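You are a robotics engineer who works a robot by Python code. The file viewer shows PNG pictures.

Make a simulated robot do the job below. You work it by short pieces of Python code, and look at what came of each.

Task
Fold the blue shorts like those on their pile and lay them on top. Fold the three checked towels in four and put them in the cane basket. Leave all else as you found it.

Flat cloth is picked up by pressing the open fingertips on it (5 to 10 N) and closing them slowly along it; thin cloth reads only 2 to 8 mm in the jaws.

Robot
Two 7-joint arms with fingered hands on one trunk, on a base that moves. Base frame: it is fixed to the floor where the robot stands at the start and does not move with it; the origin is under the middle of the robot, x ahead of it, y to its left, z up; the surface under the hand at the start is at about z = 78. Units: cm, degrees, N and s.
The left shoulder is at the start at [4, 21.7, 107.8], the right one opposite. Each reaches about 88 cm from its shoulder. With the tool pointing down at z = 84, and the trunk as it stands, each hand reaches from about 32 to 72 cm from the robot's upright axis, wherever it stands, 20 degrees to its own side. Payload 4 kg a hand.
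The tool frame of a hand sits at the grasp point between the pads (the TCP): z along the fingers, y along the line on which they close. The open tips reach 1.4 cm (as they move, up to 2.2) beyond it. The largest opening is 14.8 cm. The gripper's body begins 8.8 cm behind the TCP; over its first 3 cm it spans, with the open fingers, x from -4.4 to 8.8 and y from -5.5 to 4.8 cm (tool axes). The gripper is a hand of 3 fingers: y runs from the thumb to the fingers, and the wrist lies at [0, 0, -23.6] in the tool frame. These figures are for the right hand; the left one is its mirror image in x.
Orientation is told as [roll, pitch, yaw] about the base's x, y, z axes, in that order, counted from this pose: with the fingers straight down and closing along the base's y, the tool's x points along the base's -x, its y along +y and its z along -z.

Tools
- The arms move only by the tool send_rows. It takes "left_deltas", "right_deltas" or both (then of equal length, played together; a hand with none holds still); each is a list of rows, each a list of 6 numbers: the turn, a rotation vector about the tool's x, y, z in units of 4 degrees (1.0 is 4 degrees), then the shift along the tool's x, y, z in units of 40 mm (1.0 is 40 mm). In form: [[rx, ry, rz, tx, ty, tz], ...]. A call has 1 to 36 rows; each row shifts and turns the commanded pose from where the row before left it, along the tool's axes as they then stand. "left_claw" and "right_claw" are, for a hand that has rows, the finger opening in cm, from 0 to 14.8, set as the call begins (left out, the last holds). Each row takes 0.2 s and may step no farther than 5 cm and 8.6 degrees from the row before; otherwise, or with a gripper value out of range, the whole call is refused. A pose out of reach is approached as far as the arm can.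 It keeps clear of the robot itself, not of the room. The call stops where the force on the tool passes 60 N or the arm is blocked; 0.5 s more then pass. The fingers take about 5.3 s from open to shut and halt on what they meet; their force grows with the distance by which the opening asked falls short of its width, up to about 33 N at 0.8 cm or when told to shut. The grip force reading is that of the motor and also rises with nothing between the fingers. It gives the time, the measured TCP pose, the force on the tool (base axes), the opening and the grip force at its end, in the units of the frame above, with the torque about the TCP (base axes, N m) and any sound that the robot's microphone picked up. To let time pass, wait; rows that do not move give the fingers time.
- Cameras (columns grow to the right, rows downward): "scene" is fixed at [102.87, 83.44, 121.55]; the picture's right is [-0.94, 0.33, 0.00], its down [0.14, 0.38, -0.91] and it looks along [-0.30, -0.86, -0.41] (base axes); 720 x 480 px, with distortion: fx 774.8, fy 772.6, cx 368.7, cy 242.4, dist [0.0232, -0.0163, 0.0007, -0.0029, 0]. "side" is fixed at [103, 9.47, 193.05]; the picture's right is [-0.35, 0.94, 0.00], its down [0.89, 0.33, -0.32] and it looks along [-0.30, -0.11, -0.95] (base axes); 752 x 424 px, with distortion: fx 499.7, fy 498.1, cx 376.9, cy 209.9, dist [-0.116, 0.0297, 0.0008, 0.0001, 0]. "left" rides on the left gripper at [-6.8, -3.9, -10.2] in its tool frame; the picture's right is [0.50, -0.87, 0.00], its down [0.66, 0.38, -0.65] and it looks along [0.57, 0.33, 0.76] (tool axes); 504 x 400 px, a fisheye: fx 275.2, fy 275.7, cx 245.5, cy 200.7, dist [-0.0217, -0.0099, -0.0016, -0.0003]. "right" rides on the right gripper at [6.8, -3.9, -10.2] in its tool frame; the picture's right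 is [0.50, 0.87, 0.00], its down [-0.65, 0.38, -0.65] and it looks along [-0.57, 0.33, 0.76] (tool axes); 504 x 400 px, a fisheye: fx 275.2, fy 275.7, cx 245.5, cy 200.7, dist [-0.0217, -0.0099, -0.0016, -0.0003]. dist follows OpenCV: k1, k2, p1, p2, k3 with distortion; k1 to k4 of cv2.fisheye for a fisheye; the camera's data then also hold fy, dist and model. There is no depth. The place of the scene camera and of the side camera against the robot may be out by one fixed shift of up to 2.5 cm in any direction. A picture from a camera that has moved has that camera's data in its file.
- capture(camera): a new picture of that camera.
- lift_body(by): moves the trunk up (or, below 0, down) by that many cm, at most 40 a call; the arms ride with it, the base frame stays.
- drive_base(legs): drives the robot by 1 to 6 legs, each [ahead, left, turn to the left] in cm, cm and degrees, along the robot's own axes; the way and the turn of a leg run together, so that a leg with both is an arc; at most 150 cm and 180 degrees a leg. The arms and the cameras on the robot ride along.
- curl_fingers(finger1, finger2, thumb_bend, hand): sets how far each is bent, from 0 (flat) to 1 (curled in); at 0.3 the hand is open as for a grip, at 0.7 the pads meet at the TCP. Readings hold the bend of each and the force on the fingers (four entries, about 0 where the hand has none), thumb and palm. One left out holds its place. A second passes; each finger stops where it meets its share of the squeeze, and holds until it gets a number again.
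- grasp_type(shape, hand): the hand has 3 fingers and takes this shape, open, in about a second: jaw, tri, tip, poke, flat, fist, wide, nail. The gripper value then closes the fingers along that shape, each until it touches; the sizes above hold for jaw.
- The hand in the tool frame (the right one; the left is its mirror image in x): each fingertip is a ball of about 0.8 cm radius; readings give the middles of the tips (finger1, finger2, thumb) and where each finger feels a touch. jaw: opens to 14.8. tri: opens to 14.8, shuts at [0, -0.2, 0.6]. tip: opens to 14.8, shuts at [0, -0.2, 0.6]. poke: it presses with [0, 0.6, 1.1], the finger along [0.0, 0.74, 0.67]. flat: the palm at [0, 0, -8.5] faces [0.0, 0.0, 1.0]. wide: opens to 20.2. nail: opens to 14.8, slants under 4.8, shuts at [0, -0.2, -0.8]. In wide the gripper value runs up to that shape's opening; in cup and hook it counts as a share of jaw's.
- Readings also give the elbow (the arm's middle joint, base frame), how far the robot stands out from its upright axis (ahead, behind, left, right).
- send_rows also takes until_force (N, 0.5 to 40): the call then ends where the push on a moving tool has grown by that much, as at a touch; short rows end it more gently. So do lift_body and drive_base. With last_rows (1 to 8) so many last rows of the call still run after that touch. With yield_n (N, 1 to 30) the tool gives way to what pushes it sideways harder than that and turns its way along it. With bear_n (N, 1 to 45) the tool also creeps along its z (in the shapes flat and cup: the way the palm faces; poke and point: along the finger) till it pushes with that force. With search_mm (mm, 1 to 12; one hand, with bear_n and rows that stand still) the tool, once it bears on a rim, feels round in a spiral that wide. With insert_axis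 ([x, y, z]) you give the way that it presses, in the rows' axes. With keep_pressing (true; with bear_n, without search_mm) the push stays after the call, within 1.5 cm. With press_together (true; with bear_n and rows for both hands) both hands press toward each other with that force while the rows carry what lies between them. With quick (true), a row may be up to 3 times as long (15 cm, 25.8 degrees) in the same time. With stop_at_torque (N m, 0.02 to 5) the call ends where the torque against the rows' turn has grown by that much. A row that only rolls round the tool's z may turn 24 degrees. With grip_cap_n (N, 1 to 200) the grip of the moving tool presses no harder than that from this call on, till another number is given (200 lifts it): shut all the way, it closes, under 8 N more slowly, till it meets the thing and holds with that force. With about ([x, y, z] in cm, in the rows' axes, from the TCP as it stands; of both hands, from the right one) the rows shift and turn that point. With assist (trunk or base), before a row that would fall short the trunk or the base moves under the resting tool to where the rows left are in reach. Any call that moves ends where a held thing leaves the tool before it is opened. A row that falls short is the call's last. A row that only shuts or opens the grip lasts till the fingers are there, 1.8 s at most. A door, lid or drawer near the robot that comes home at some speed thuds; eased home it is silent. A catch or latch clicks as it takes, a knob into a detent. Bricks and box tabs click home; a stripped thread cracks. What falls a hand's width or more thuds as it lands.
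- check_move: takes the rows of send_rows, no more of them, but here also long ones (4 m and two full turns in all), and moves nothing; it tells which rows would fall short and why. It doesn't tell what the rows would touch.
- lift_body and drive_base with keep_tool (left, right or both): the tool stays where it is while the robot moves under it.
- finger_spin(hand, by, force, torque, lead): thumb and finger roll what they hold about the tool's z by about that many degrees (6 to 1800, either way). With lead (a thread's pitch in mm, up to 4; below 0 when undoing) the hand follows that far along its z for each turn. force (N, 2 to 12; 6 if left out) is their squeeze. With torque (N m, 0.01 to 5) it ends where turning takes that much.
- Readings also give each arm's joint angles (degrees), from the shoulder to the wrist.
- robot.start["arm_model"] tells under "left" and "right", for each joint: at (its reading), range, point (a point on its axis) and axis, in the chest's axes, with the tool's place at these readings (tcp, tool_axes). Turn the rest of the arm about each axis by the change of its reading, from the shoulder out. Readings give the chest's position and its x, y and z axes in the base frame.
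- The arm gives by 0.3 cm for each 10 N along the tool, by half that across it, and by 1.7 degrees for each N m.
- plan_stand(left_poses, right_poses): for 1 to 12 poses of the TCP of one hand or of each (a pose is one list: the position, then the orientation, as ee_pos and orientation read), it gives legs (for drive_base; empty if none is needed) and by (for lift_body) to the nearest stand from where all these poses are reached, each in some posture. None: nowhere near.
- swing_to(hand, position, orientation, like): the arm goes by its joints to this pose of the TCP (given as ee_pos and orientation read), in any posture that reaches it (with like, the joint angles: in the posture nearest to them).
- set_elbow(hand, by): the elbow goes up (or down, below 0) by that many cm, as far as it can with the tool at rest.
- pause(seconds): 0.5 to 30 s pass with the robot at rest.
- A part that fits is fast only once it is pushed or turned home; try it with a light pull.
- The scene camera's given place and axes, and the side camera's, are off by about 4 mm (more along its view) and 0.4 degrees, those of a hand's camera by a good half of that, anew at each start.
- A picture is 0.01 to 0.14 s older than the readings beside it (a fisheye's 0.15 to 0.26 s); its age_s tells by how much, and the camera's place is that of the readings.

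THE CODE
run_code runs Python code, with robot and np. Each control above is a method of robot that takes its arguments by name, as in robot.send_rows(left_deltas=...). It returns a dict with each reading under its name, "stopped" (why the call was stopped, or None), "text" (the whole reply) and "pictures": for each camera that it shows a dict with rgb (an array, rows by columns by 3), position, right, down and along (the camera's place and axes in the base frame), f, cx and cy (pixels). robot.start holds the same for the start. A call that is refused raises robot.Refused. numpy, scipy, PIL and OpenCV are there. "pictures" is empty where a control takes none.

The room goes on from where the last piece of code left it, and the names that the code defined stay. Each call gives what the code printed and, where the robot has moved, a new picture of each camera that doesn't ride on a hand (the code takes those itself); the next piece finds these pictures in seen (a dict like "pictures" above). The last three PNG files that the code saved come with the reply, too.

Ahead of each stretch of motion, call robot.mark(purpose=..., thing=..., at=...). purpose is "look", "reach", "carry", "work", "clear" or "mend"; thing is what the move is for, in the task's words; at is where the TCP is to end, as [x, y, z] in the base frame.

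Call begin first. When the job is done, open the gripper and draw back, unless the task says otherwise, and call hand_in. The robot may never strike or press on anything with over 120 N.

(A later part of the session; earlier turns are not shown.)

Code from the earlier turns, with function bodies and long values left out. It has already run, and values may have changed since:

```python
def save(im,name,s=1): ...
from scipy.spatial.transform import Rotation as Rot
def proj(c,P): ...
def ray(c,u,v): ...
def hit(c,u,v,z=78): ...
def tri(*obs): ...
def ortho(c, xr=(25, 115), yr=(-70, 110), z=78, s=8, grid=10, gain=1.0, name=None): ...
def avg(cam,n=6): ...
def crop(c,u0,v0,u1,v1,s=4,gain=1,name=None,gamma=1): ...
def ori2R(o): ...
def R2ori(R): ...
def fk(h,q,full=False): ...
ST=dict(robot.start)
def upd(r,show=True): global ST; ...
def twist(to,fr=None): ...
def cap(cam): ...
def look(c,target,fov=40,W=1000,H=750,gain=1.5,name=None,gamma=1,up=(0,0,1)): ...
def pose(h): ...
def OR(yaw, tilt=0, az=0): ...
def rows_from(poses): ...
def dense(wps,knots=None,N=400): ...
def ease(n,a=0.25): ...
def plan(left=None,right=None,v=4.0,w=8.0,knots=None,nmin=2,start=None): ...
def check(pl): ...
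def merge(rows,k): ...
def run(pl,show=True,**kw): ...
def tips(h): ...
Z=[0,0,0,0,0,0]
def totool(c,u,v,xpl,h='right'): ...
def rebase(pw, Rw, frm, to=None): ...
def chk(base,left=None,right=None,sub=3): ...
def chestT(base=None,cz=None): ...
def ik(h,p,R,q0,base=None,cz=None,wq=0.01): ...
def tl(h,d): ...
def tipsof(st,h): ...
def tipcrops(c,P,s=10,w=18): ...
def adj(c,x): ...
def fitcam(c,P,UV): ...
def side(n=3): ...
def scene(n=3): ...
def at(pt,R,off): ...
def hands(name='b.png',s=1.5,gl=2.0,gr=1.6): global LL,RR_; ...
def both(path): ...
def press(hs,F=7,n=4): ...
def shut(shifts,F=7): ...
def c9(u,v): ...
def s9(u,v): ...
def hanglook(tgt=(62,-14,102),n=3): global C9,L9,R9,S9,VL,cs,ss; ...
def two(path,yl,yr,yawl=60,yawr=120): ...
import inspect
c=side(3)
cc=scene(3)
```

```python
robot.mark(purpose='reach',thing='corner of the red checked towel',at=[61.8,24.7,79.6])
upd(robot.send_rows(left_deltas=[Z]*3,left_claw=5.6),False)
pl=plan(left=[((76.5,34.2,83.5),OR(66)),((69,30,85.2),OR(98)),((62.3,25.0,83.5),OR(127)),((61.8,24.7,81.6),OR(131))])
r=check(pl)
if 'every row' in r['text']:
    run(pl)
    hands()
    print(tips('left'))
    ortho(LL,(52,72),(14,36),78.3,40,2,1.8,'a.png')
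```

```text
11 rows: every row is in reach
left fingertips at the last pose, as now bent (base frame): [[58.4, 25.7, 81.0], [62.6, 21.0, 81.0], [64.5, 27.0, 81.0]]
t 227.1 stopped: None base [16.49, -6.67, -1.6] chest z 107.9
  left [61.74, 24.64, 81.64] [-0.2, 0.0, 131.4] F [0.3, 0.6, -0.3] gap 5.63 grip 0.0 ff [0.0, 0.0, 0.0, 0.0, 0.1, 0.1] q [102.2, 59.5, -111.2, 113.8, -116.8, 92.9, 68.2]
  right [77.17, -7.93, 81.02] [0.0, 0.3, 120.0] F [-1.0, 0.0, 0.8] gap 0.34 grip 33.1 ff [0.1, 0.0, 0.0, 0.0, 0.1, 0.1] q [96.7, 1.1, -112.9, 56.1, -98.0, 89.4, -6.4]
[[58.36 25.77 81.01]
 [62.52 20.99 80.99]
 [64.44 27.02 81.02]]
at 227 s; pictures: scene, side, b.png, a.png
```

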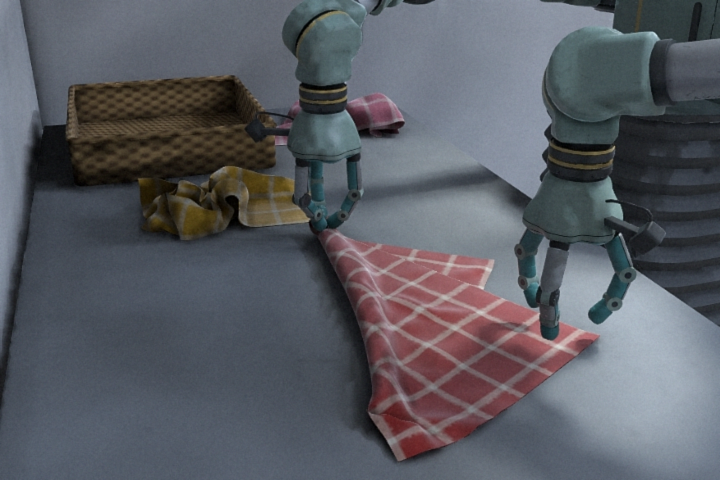

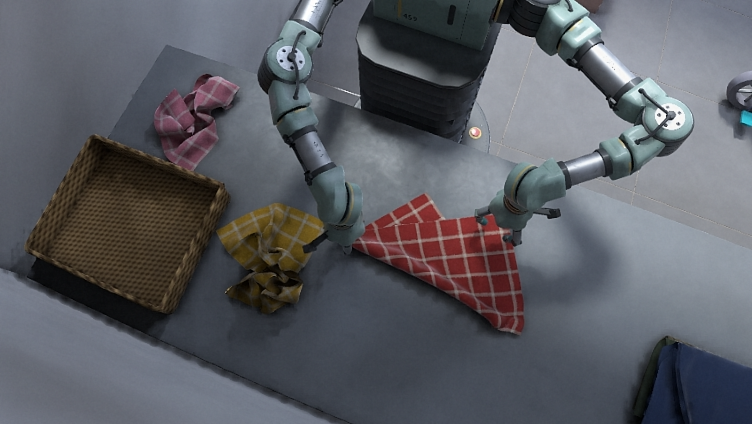

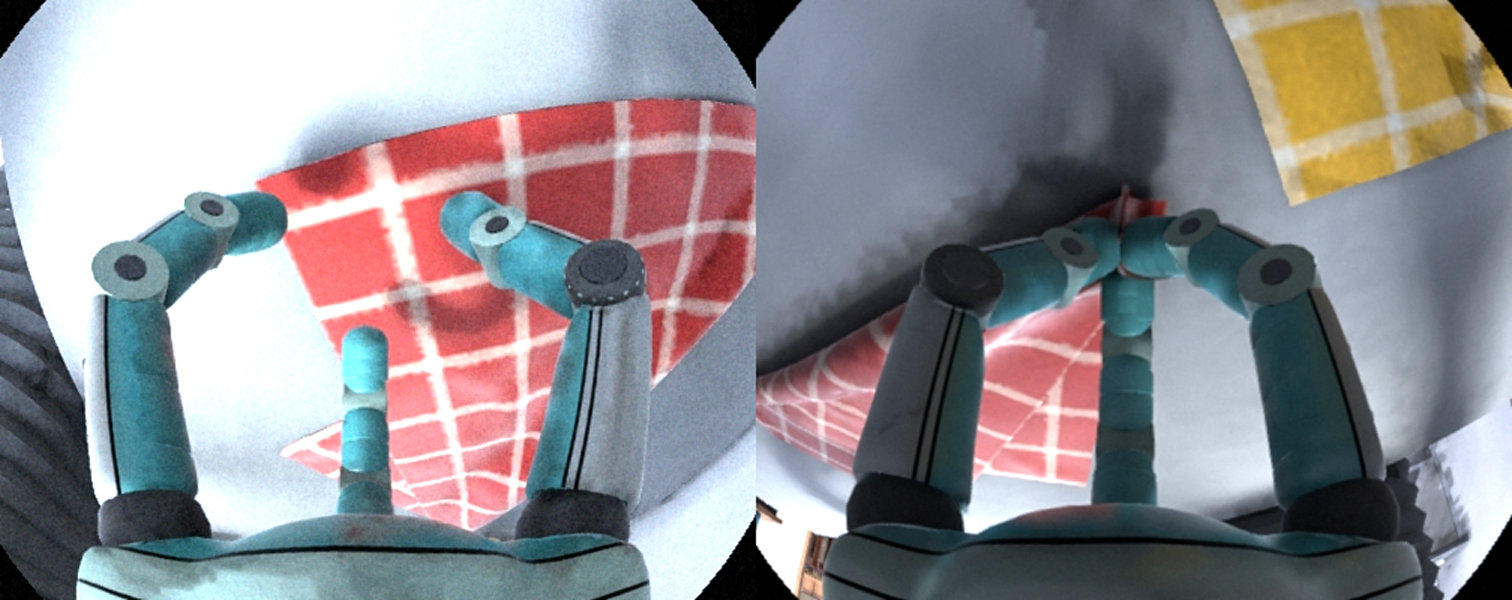

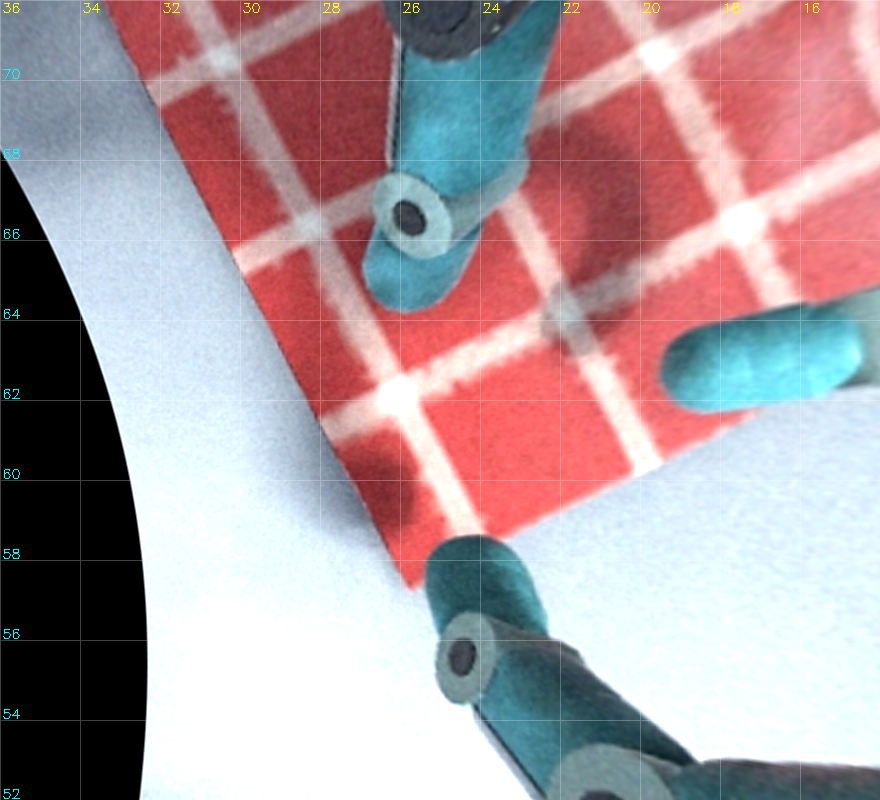

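```python
def press2(d,F=7,n=4):
    # d: {hand:(dx,dy)} sideways correction made while going down
    kw={}
    for h,s in d.items():
        p,R=pose(h);dz=max(0,p[2]-80.3);kw[h+'_deltas']=[tl(h,(s[0]/3,s[1]/3,-dz/3))]*3+[Z]*n
    r=upd(robot.send_rows(bear_n=F,keep_pressing=True,**kw))
    if min(r[h+'_wrist_force'][2] for h in d)<0.55*F:
        r=upd(robot.send_rows(bear_n=F,keep_pressing=True,**{h+'_deltas':[Z]*3 for h in d}))
    return r
press2({'left':(0.1,-0.35)})
shut({'left':(0,0,0)})
hands()
```

```text
t 228.9 stopped: None base [16.49, -6.67, -1.6] chest z 107.9
  left [61.91, 24.17, 79.57] [0.1, 0.1, 131.2] F [-0.9, 0.6, 8.1] gap 5.54 grip 0.1 ff [0.1, 0.0, 0.1, 0.0, 0.0, 0.1] q [99.0, 58.6, -111.1, 112.8, -117.7, 90.2, 69.4]
  right [77.13, -7.95, 81.03] [0.0, 0.3, 120.0] F [-0.9, 0.4, 0.2] gap 0.34 grip 32.9 ff [0.0, 0.1, 0.0, 0.0, 0.0, 0.0] q [96.7, 1.0, -113.0, 55.9, -98.0, 89.5, -6.5]
t 233.9 stopped: None base [16.49, -6.67, -1.6] chest z 107.9
  left [62.01, 24.07, 79.59] [-0.3, 0.5, 131.1] F [1.7, -3.6, 7.3] gap 0.29 grip 33.0 ff [0.0, 0.0, 0.0, 0.0, 0.0, 0.1] q [98.9, 58.7, -110.9, 113.2, -118.1, 90.0, 69.8]
  right [77.07, -7.83, 81.05] [-0.1, 0.1, 120.0] F [-2.4, 3.8, 0.1] gap 0.34 grip 32.7 ff [0.0, 0.0, 0.0, 0.0, 0.0, 0.0] q [96.7, 1.0, -112.9, 56.0, -97.9, 89.4, -6.4]
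left [[-0.85, 0.72, 0.64], [1.11, 0.61, 0.32], [-0.02, -0.52, 0.57]]
at 234 s; pictures: scene, side, b.png
```

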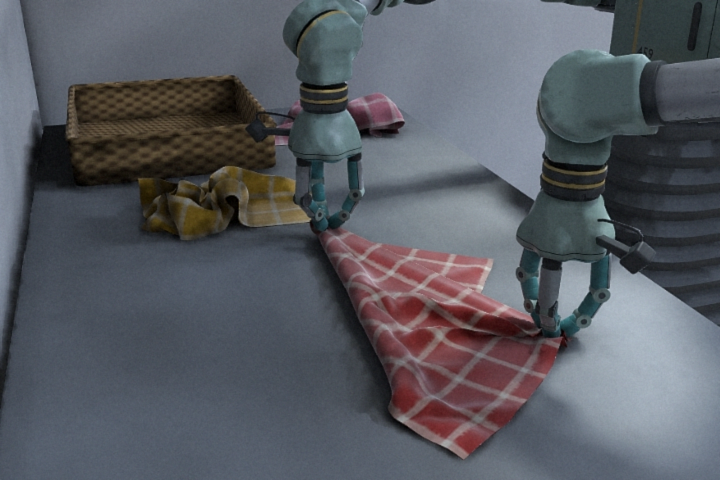

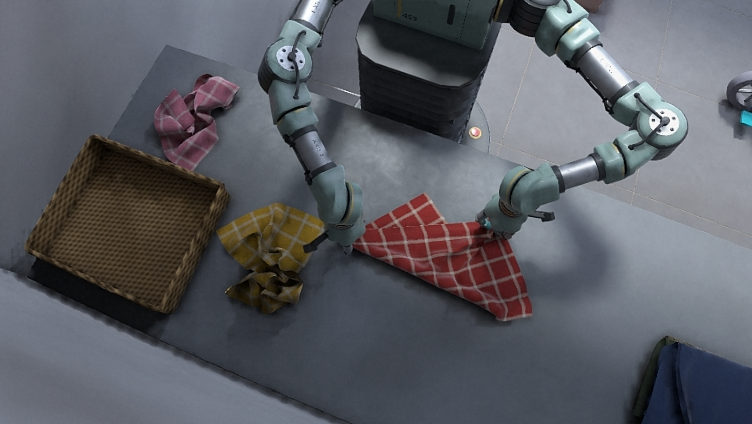

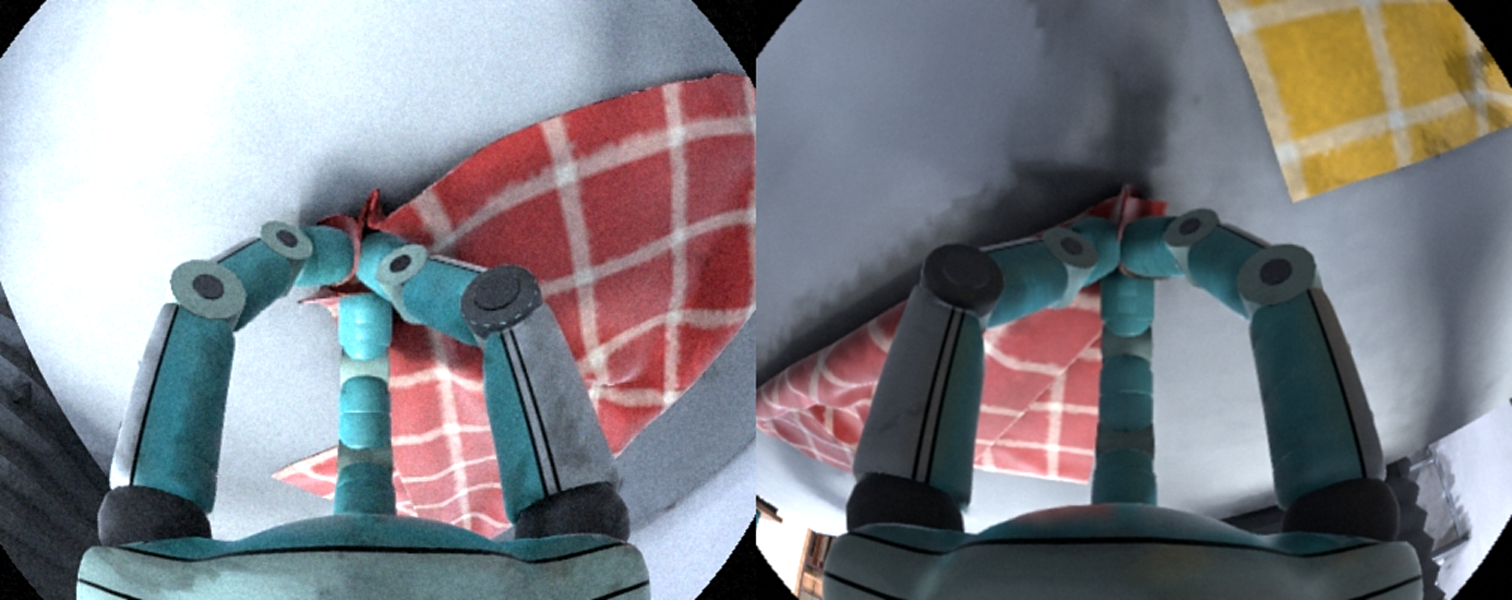

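```python
robot.mark(purpose='work',thing='red checked towel',at=[58,28,110])
pl=plan(left=[((62.3,23.8,84),OR(130)),((61,26.3,98),OR(117)),((58,28,110),OR(105))],right=[((76,-7.0,85),OR(114)),((67.5,-6.5,98),OR(93)),((58,-5.8,110),OR(75))],knots=[0,1,4,7],v=3.0)
r=check(pl)
# distance between the hands along the way
def sep(pl):
    P={}
    for h in['left','right']:
        p,R=pose(h);L=[]
        for rw in pl[h+'_deltas']:
            p=p+R@np.array(rw[3:])*4;R=R@Rot.from_rotvec(np.radians(np.array(rw[:3])*4)).as_matrix();L.append(p)
        P[h]=np.array(L)
    return np.linalg.norm(P['left']-P['right'],axis=1)
print(sep(pl))
if 'every row' in r['text'] and sep(pl).max()<35.4:
    run(pl);hands()
    cc=scene(2);c=side(2)
    save(np.hstack([crop(cc,330,0,720,400,2,1.5),crop(c,320,40,600,340,2.6667,1.5)[:800]]),'c.png')
```

```text
16 rows: every row is in reach
left fingertips at the last pose, as now bent (base frame): [[57.2, 28.8, 109.1], [57.8, 26.9, 109.4], [58.6, 28.2, 109.1]]
right fingertips at the last pose, as now bent (base frame): [[57.5, -6.6, 109.6], [57.6, -5.2, 109.5], [58.9, -6.2, 109.4]]
[35.03 34.52 33.89 33.45 33.24 33.19 33.26 33.38 33.44 33.46 33.51 33.58 33.66 33.73 33.78 33.8 ]
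t 237.8 stopped: None base [16.49, -6.67, -1.6] chest z 107.88
  left [58.13, 28.11, 109.76] [0.5, -0.2, 105.1] F [0.2, -0.4, -0.9] gap 0.29 grip 32.7 ff [0.0, 0.1, 0.0, 0.1, 0.1, 0.0] q [143.2, 56.7, -115.9, 100.4, -108.1, 132.9, 8.8]
  right [57.95, -5.96, 110.05] [-0.1, 0.3, 75.1] F [-0.4, 0.1, -0.4] gap 0.32 grip 32.9 ff [0.0, 0.1, 0.0, 0.0, 0.1, 0.0] q [130.7, 10.2, -97.7, 89.6, -86.5, 111.1, 54.4]
at 239 s; pictures: scene, side, b.png, c.png
```

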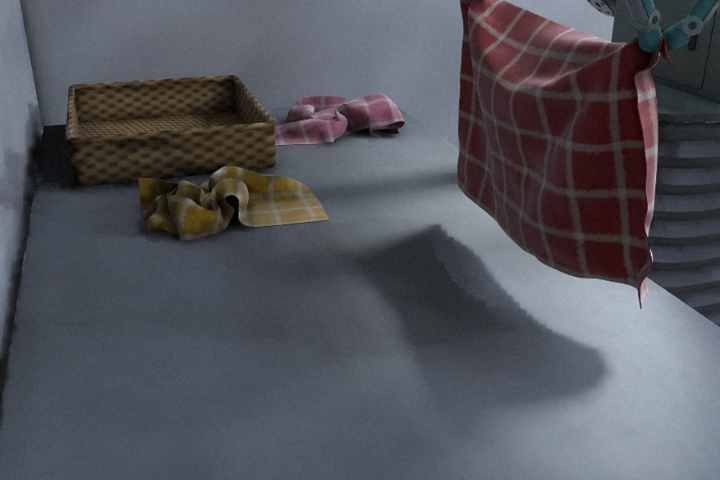

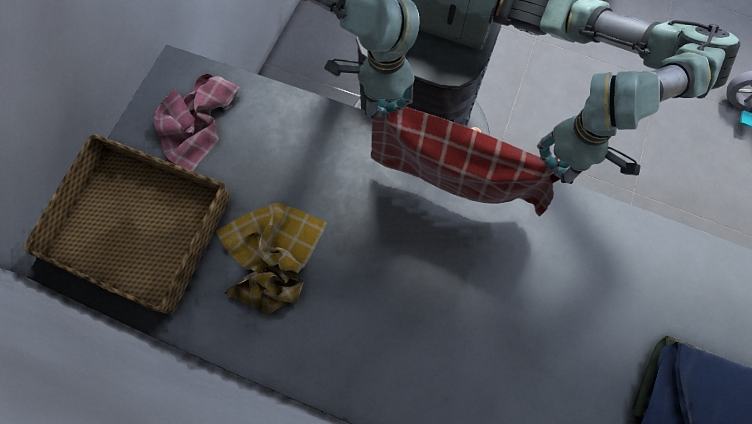

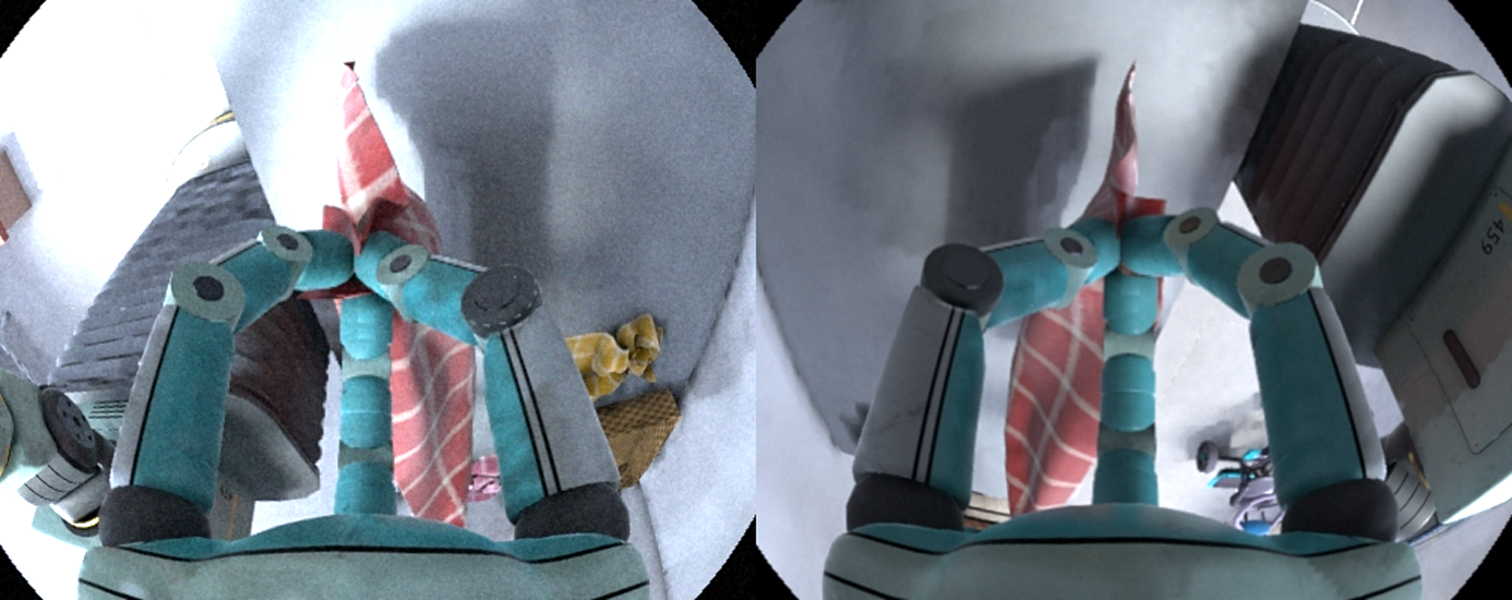

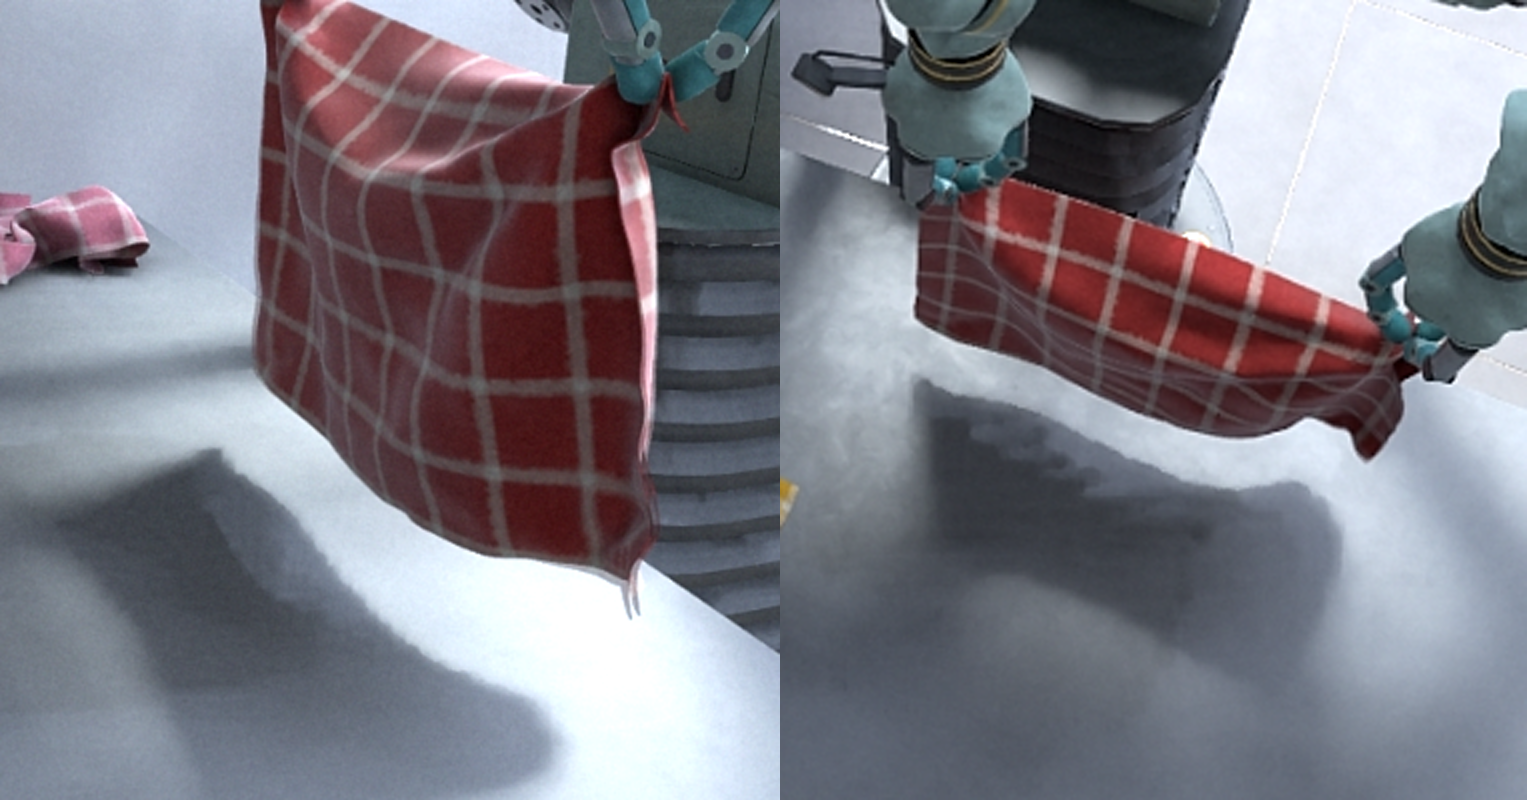

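```python
print(tri((cc,645,307),(c,540,211.7)))
print(tri((cc,458,185),(c,370.6,159.2)))
print(tri((cc,645,307),(c,540,211.7),(LL,350/1.5,65/1.5)))
print(tri((cc,458,185),(c,370.6,159.2),(RR_,(1133-756)/1.5,63/1.5)))
print(tri((cc,330+500/2,555/2),(c,320+(1220-780)/2.6667,40+437/2.6667)))
save(crop(cc,560,200,700,330,6,1.8),'a.png'); save(crop(c,490,150,580,230,9,1.6),'b.png')
```

```text
(array([57.5 , 32.07, 84.96]), [0.32873160656935907, 0.3287316065693549])
(array([57.51, -9.17, 82.87]), [0.18754768374425443, 0.18754768374424635])
(array([57.33, 31.81, 84.87]), [0.32729518579594397, 0.4545852791433509, 0.3456854744713383])
(array([57.73, -9.09, 82.98]), [0.3364684598314845, 0.10947870405130702, 0.2806068360863315])
(array([57.82, 20.33, 82.12]), [0.8814517879308216, 0.8814517879308196])
at 239 s; pictures: a.png, b.png
```

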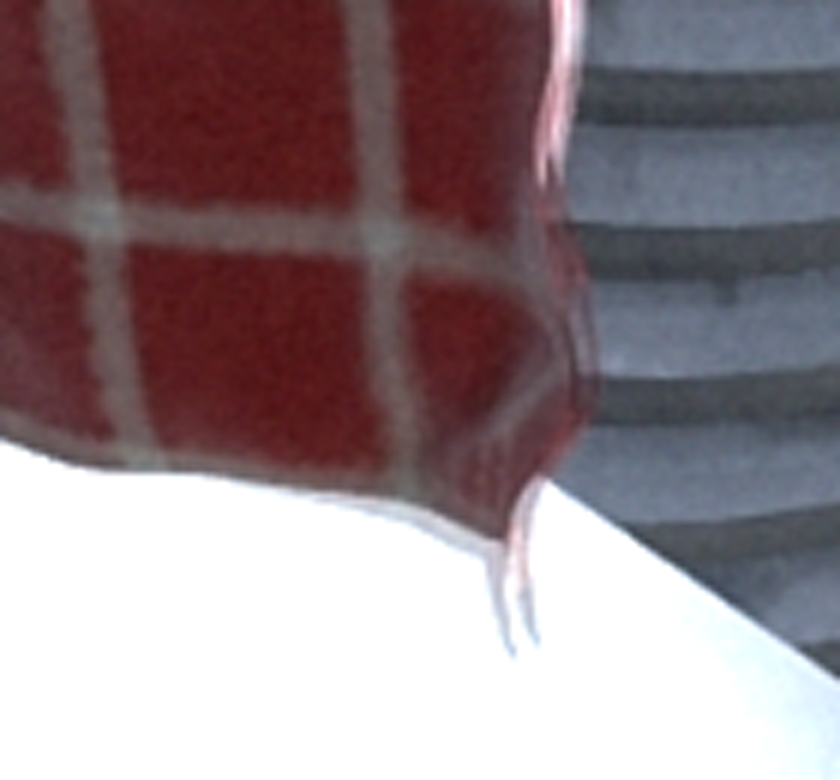

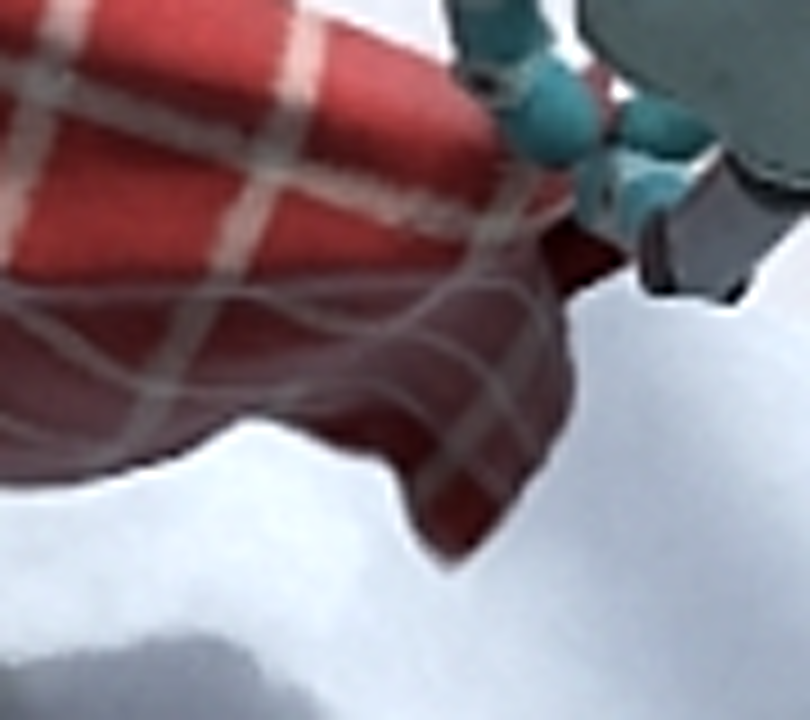

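```python
YL,YR=28.0,-6.0
path=[(58.3,106.5),(61,104),(66,101.5),(72,96),(76.5,90)]
pl=plan(left=[((x,YL,z),OR(105)) for x,z in path],right=[((x,YR,z),OR(75)) for x,z in path],v=2.2)
r=check(pl)
for y in (9,11,13):
    for yaw in (60,120,0): 
        print(y,yaw,end=' ');chk(None,left=[((60,45,100),OR(105))]*2,right=[((64,0,88),OR(yaw)),((67,y,79.6),OR(yaw))])
```

```text
18 rows: every row is in reach
left fingertips at the last pose, as now bent (base frame): [[75.6, 28.6, 89.4], [76.2, 26.8, 89.7], [77.0, 28.1, 89.4]]
right fingertips at the last pose, as now bent (base frame): [[76.2, -6.7, 89.6], [76.2, -5.2, 89.5], [77.5, -6.2, 89.4]]
9 60 every row is in reach
left fingertips at the last pose, as now bent (base frame): [[59.2, 45.6, 99.4], [59.7, 43.8, 99.7], [60.5, 45.1, 99.4]]
right fingertips at the last pose, as now bent (base frame): [[66.6, 8.6, 79.3], [66.9, 10.0, 79.2], [67.9, 8.7, 79.1]]
9 120 every row is in reach
left fingertips at the last pose, as now bent (base frame): [[59.2, 45.6, 99.4], [59.7, 43.8, 99.7], [60.5, 45.1, 99.4]]
right fingertips at the last pose, as now bent (base frame): [[67.3, 8.3, 79.3], [66.3, 9.4, 79.2], [67.9, 9.6, 79.1]]
9 0 every row is in reach
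left fingertips at the last pose, as now bent (base frame): [[59.2, 45.6, 99.4], [59.7, 43.8, 99.7], [60.5, 45.1, 99.4]]
right fingertips at the last pose, as now bent (base frame): [[66.3, 9.3, 79.3], [67.7, 9.7, 79.2], [67.1, 8.2, 79.1]]
11 60 every row is in reach
left fingertips at the last pose, as now bent (base frame): [[59.2, 45.6, 99.4], [59.7, 43.8, 99.7], [60.5, 45.1, 99.4]]
right fingertips at the last pose, as now bent (base frame): [[66.5, 10.6, 79.3], [66.9, 12.0, 79.2], [67.9, 10.7, 79.1]]
11 120 every row is in reach
left fingertips at the last pose, as now bent (base frame): [[59.2, 45.6, 99.4], [59.7, 43.8, 99.7], [60.5, 45.1, 99.4]]
right fingertips at the last pose, as now bent (base frame): [[67.3, 10.4, 79.3], [66.3, 11.4, 79.2], [67.9, 11.6, 79.1]]
11 0 every row is in reach
left fingertips at the last pose, as now bent (base frame): [[59.2, 45.6, 99.4], [59.7, 43.8, 99.7], [60.5, 45.1, 99.4]]
right fingertips at the last pose, as now bent (base frame): [[66.3, 11.3, 79.3], [67.7, 11.7, 79.2], [67.1, 10.2, 79.1]]
13 60 right hand would fall short: row 6 (row 6: joint 2 at its end (1 is at the shoulder); short by 0.5 cm and 0.0 degrees; no clear posture reaches the last pose from here; it does with the base 10.0 cm ahead and 0.0 to the left; it does with the tool turned by [14.0, 4.0, 0.0] degrees about the base axes; with assist the robot looks for a place from which the rows are in reach)
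left fingertips at the last pose, as now bent (base frame): [[59.2, 45.6, 99.4], [59.7, 43.8, 99.7], [60.5, 45.1, 99.4]]
right fingertips at the last pose, as now bent (base frame): [[66.5, 12.6, 79.3], [66.9, 14.0, 79.2], [67.9, 12.7, 79.1]]
13 120 right hand would fall short: row 6 (row 6: joint 2 at its end (1 is at the shoulder); short by 0.5 cm and 0.0 degrees; the last pose is in reach with the trunk moved by -5.0 cm; with assist the robot looks for a place from which the rows are in reach)
left fingertips at the last pose, as now bent (base frame): [[59.2, 45.6, 99.4], [59.7, 43.8, 99.7], [60.5, 45.1, 99.4]]
right fingertips at the last pose, as now bent (base frame): [[67.3, 12.3, 79.3], [66.3, 13.4, 79.2], [67.9, 13.6, 79.1]]
13 0 right hand would fall short: row 6 (row 6: joint 2 at its end (1 is at the shoulder); short by 0.5 cm and 0.0 degrees; no clear posture reaches the last pose from here; it does with the base 10.0 cm ahead and 0.0 to the left; it does with the tool turned by [15.0, 0.0, 0.0] degrees about the base axes; with assist the robot looks for a place from which the rows are in reach)
left fingertips at the last pose, as now bent (base frame): [[59.2, 45.6, 99.4], [59.7, 43.8, 99.7], [60.5, 45.1, 99.4]]
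right fingertips at the last pose, as now bent (base frame): [[66.3, 13.3, 79.3], [67.7, 13.7, 79.2], [67.1, 12.2, 79.1]]
at 241 s; pictures: scene, side
```

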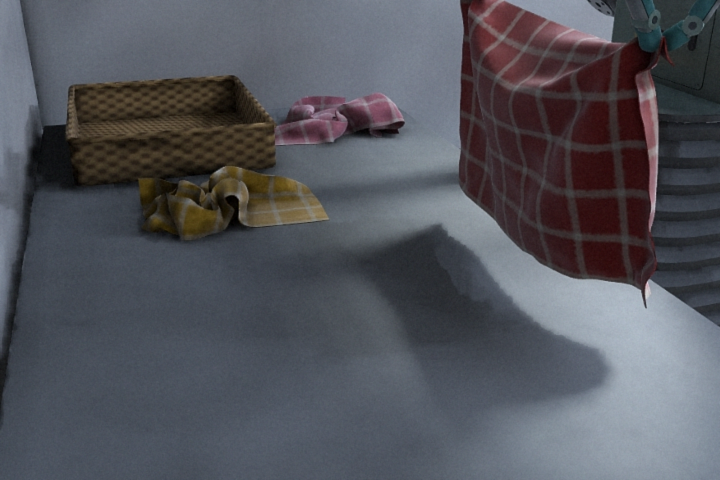

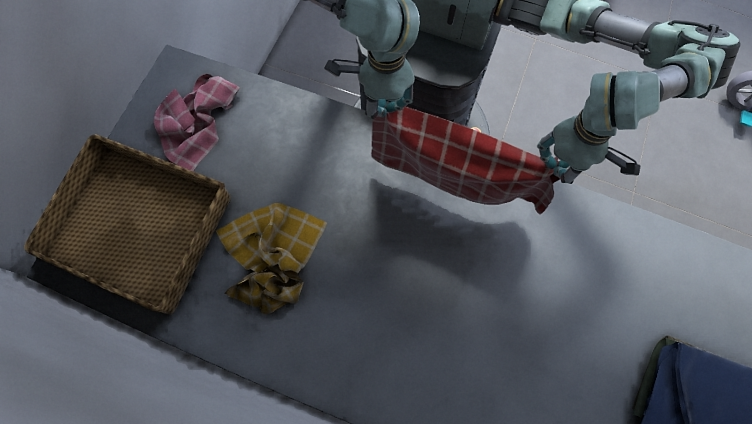

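```python
YL,YR=26.7,-7.5
robot.mark(purpose='work',thing='red checked towel (first fold)',at=[76.5,YL,90])
pl=plan(left=[((x,YL,z),OR(105)) for x,z in path],right=[((x,YR,z),OR(75)) for x,z in path],v=2.0)
r=check(pl)
if 'every row' in r['text']:
    run(pl);hands()
    cc=scene(2);c=side(2)
    ortho(c,(48,85),(-20,40),78.3,18,5,1.3,'a.png')
    save(crop(cc,250,100,720,420,2.6,1.5),'c.png')
```

```text
19 rows: every row is in reach
left fingertips at the last pose, as now bent (base frame): [[75.6, 27.3, 89.4], [76.2, 25.5, 89.7], [77.0, 26.8, 89.4]]
right fingertips at the last pose, as now bent (base frame): [[76.2, -8.2, 89.6], [76.2, -6.7, 89.5], [77.5, -7.7, 89.4]]
t 245.6 stopped: None base [16.49, -6.67, -1.6] chest z 107.88
  left [76.52, 26.71, 90.0] [-0.3, 0.0, 104.7] F [-0.1, 0.0, -0.3] gap 0.29 grip 33.1 ff [0.0, 0.0, 0.0, 0.1, 0.1, 0.0] q [107.0, 42.3, -110.6, 72.0, -107.8, 102.7, 10.9]
  right [76.57, -7.38, 89.99] [-0.1, -0.2, 75.2] F [-0.4, 0.3, 0.5] gap 0.34 grip 33.4 ff [0.0, 0.0, 0.0, 0.0, 0.0, 0.0] q [105.4, 1.4, -110.9, 57.3, -95.8, 97.8, 35.0]
at 246 s; pictures: scene, side, b.png, a.png, c.png
```

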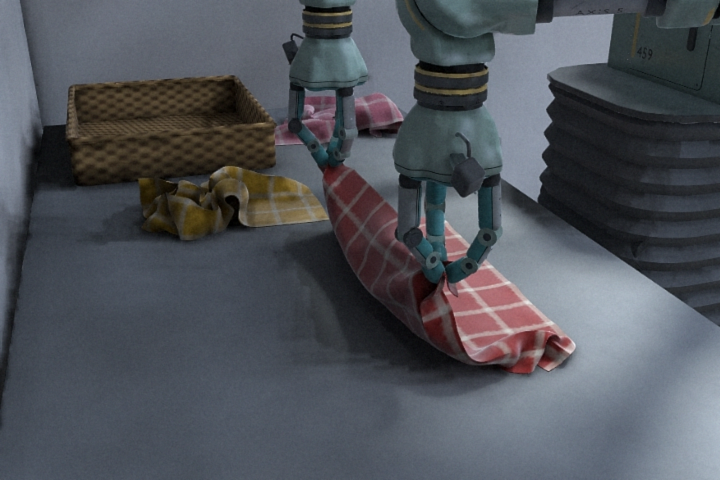

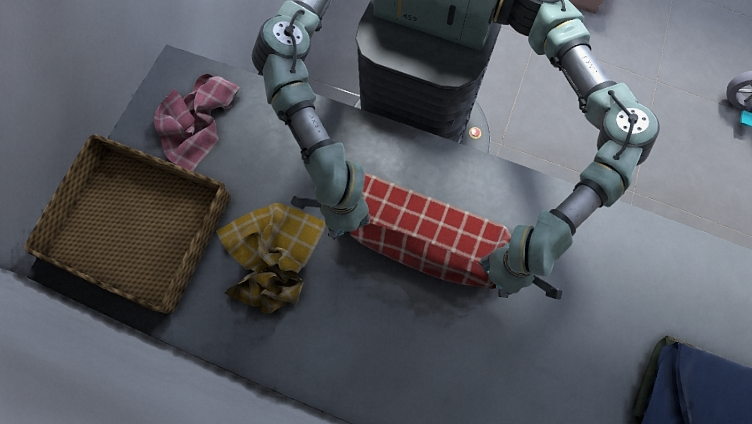

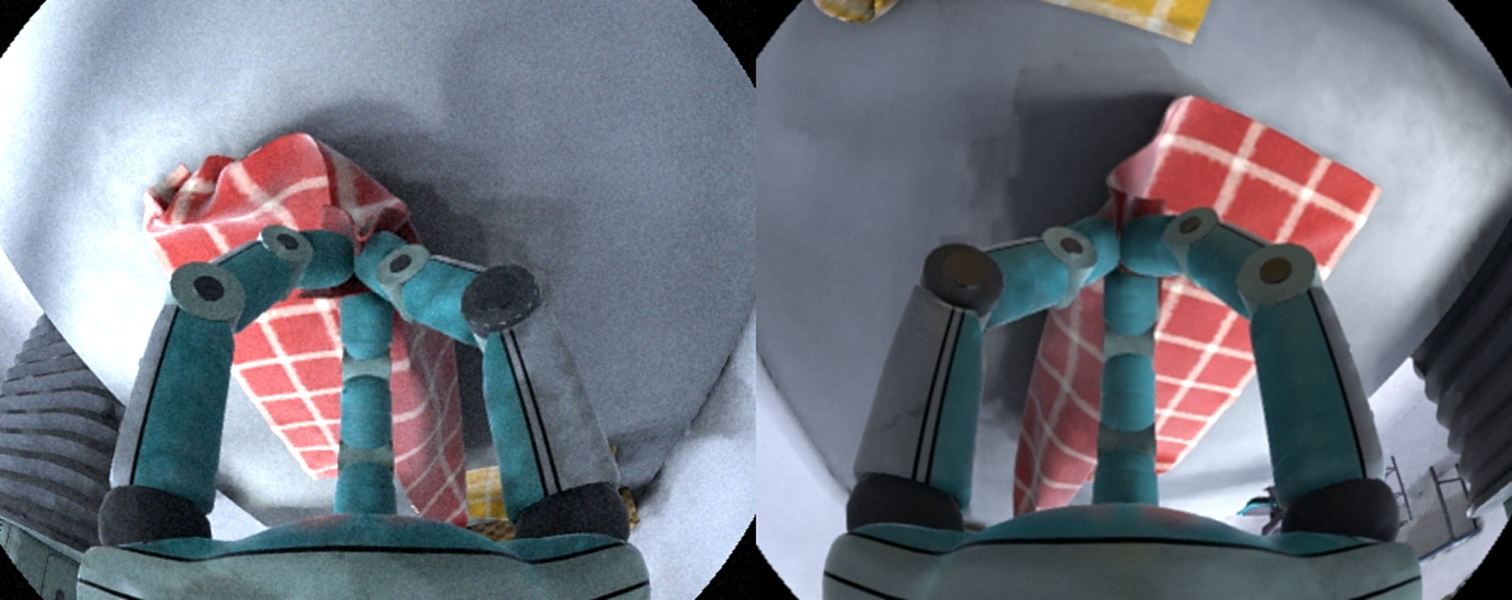

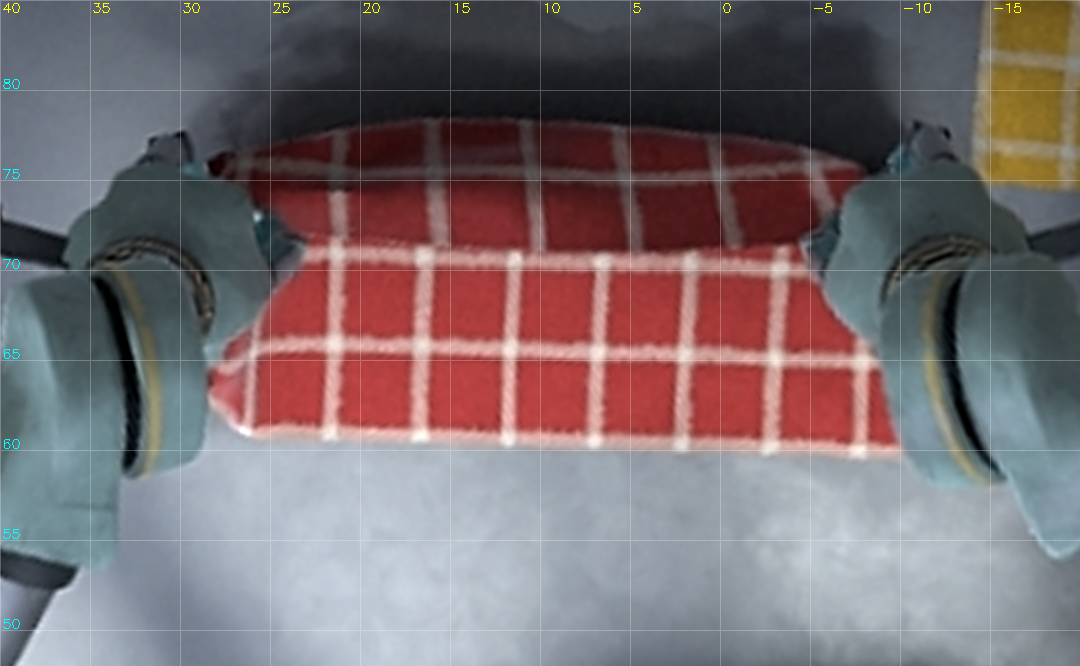

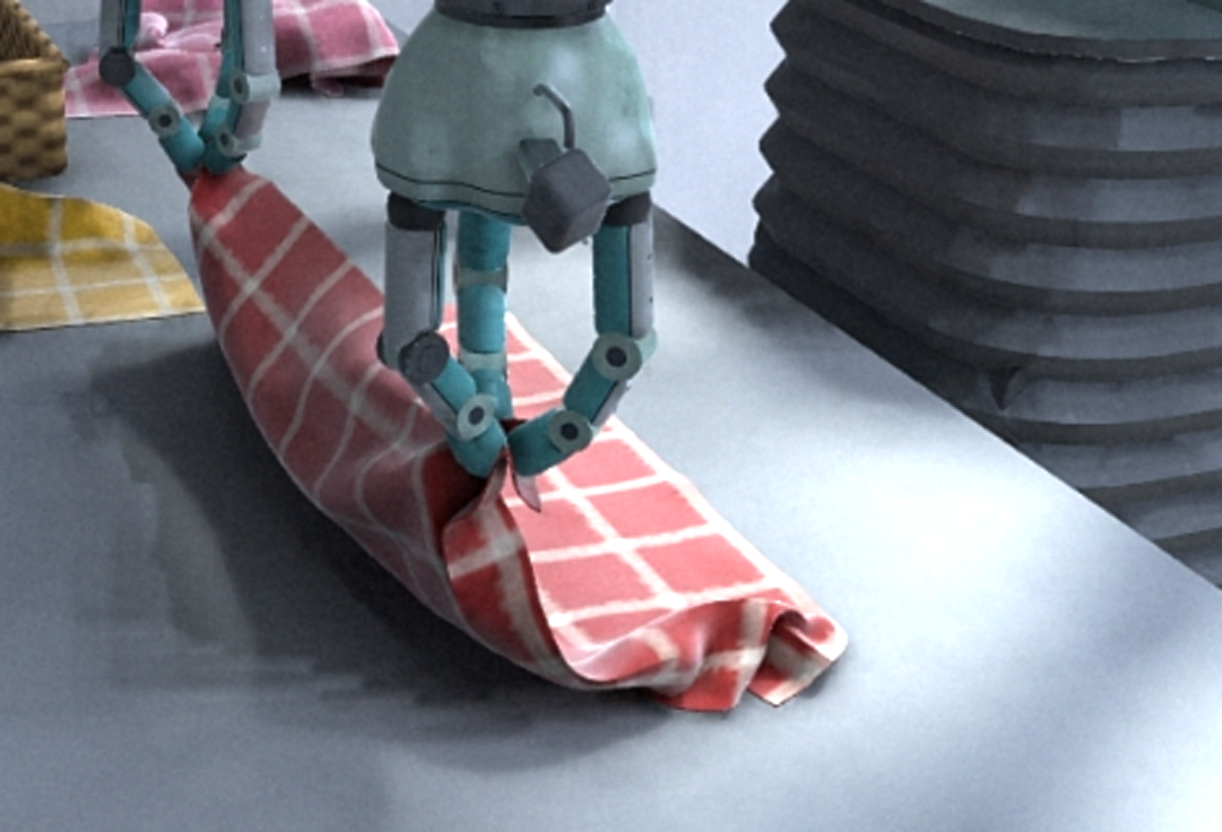

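```python
cc=scene(4);L9=avg('left',4)
save(crop(cc,440,290,600,390,7,1.5),'c.png')
V=look(L9,(66,29,79),45,W=1000,H=750,gain=1.8,name='a.png',up=(1,0,0))
ortho(L9,(56,76),(18,38),78.3,40,2,1.8,'b.png')
print(hit(cc,549,371,78.2),hit(cc,530,373,78.2),hit(cc,575,346,79))
```

```text
[66.06 29.81 78.2 ] [67.97 29.5  78.2 ] [61.95 27.81 79.  ]
at 246 s; pictures: c.png, a.png, b.png
```

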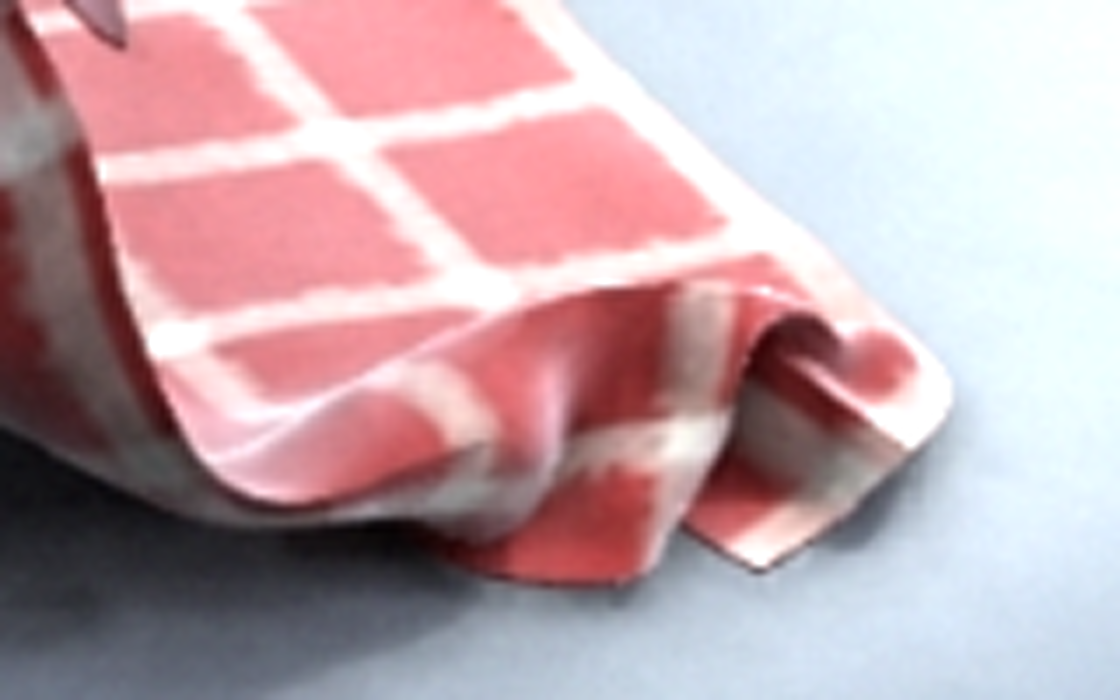

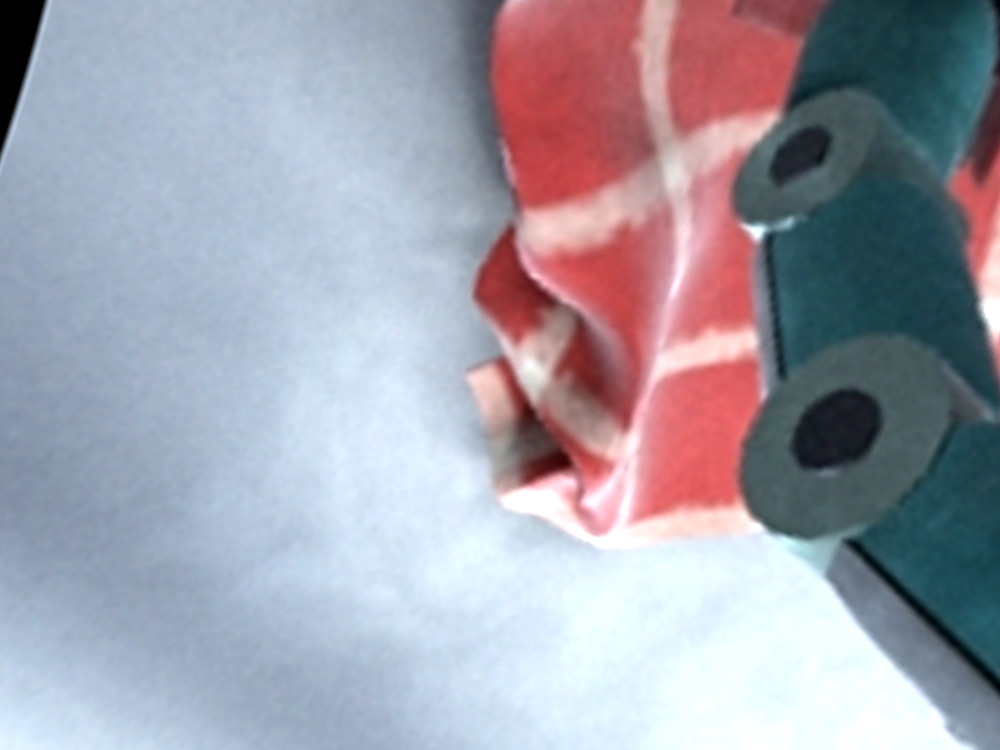

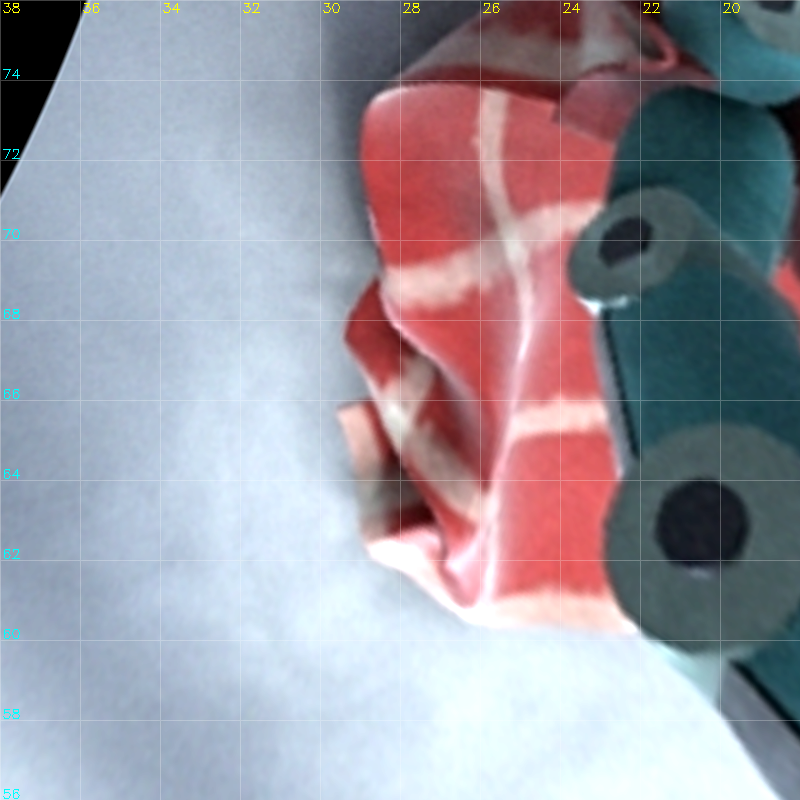

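```python
robot.mark(purpose='mend',thing='red checked towel',at=[80,YL,109])
YL,YR=26.9,-7.6
up=[(77.5,97,7),(80,109,22)]
pl=plan(**two(up,YL,YR,105,75),v=2.6)
r=check(pl)
lay=[(79.3,105.8,21),(75.5,103.3,17),(70,99,12),(62,91.5,5),(55,84,0),(52.5,80.6,0)]
chk(None,**two(up+lay,YL,YR,105,75))
if 'every row' in r['text']:
    run(pl);hands()
    cc=scene(2);c=side(2)
    save(np.hstack([crop(cc,200,0,590,400,2,1.5),crop(c,300,100,580,400,2.6667,1.5)[:800]]),'c.png')
```

```text
10 rows: every row is in reach
left fingertips at the last pose, as now bent (base frame): [[79.5, 27.5, 108.1], [79.9, 25.7, 108.6], [80.7, 27.0, 108.6]]
right fingertips at the last pose, as now bent (base frame): [[79.8, -8.5, 108.5], [79.8, -7.0, 108.4], [81.1, -8.0, 108.8]]
every row is in reach
left fingertips at the last pose, as now bent (base frame): [[51.6, 27.4, 80.1], [52.2, 25.6, 80.4], [53.0, 26.9, 80.1]]
right fingertips at the last pose, as now bent (base frame): [[52.1, -8.2, 80.2], [52.1, -6.8, 80.1], [53.4, -7.8, 80.0]]
t 248.3 stopped: None base [16.49, -6.67, -1.6] chest z 107.88
  left [80.06, 26.91, 109.03] [-21.1, 5.6, 104.3] F [0.7, 0.0, -1.7] gap 0.29 grip 33.6 ff [0.0, 0.0, 0.1, 0.0, 0.1, 0.1] q [123.8, 43.3, -105.7, 72.5, -112.5, 103.4, 11.9]
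  right [80.01, -7.75, 109.02] [-21.4, -5.8, 75.9] F [0.4, 0.7, 0.0] gap 0.32 grip 32.7 ff [0.1, 0.0, 0.1, 0.0, 0.0, 0.0] q [123.4, 3.3, -107.9, 60.5, -100.4, 96.2, 38.6]
at 250 s; pictures: scene, side, b.png, c.png
```

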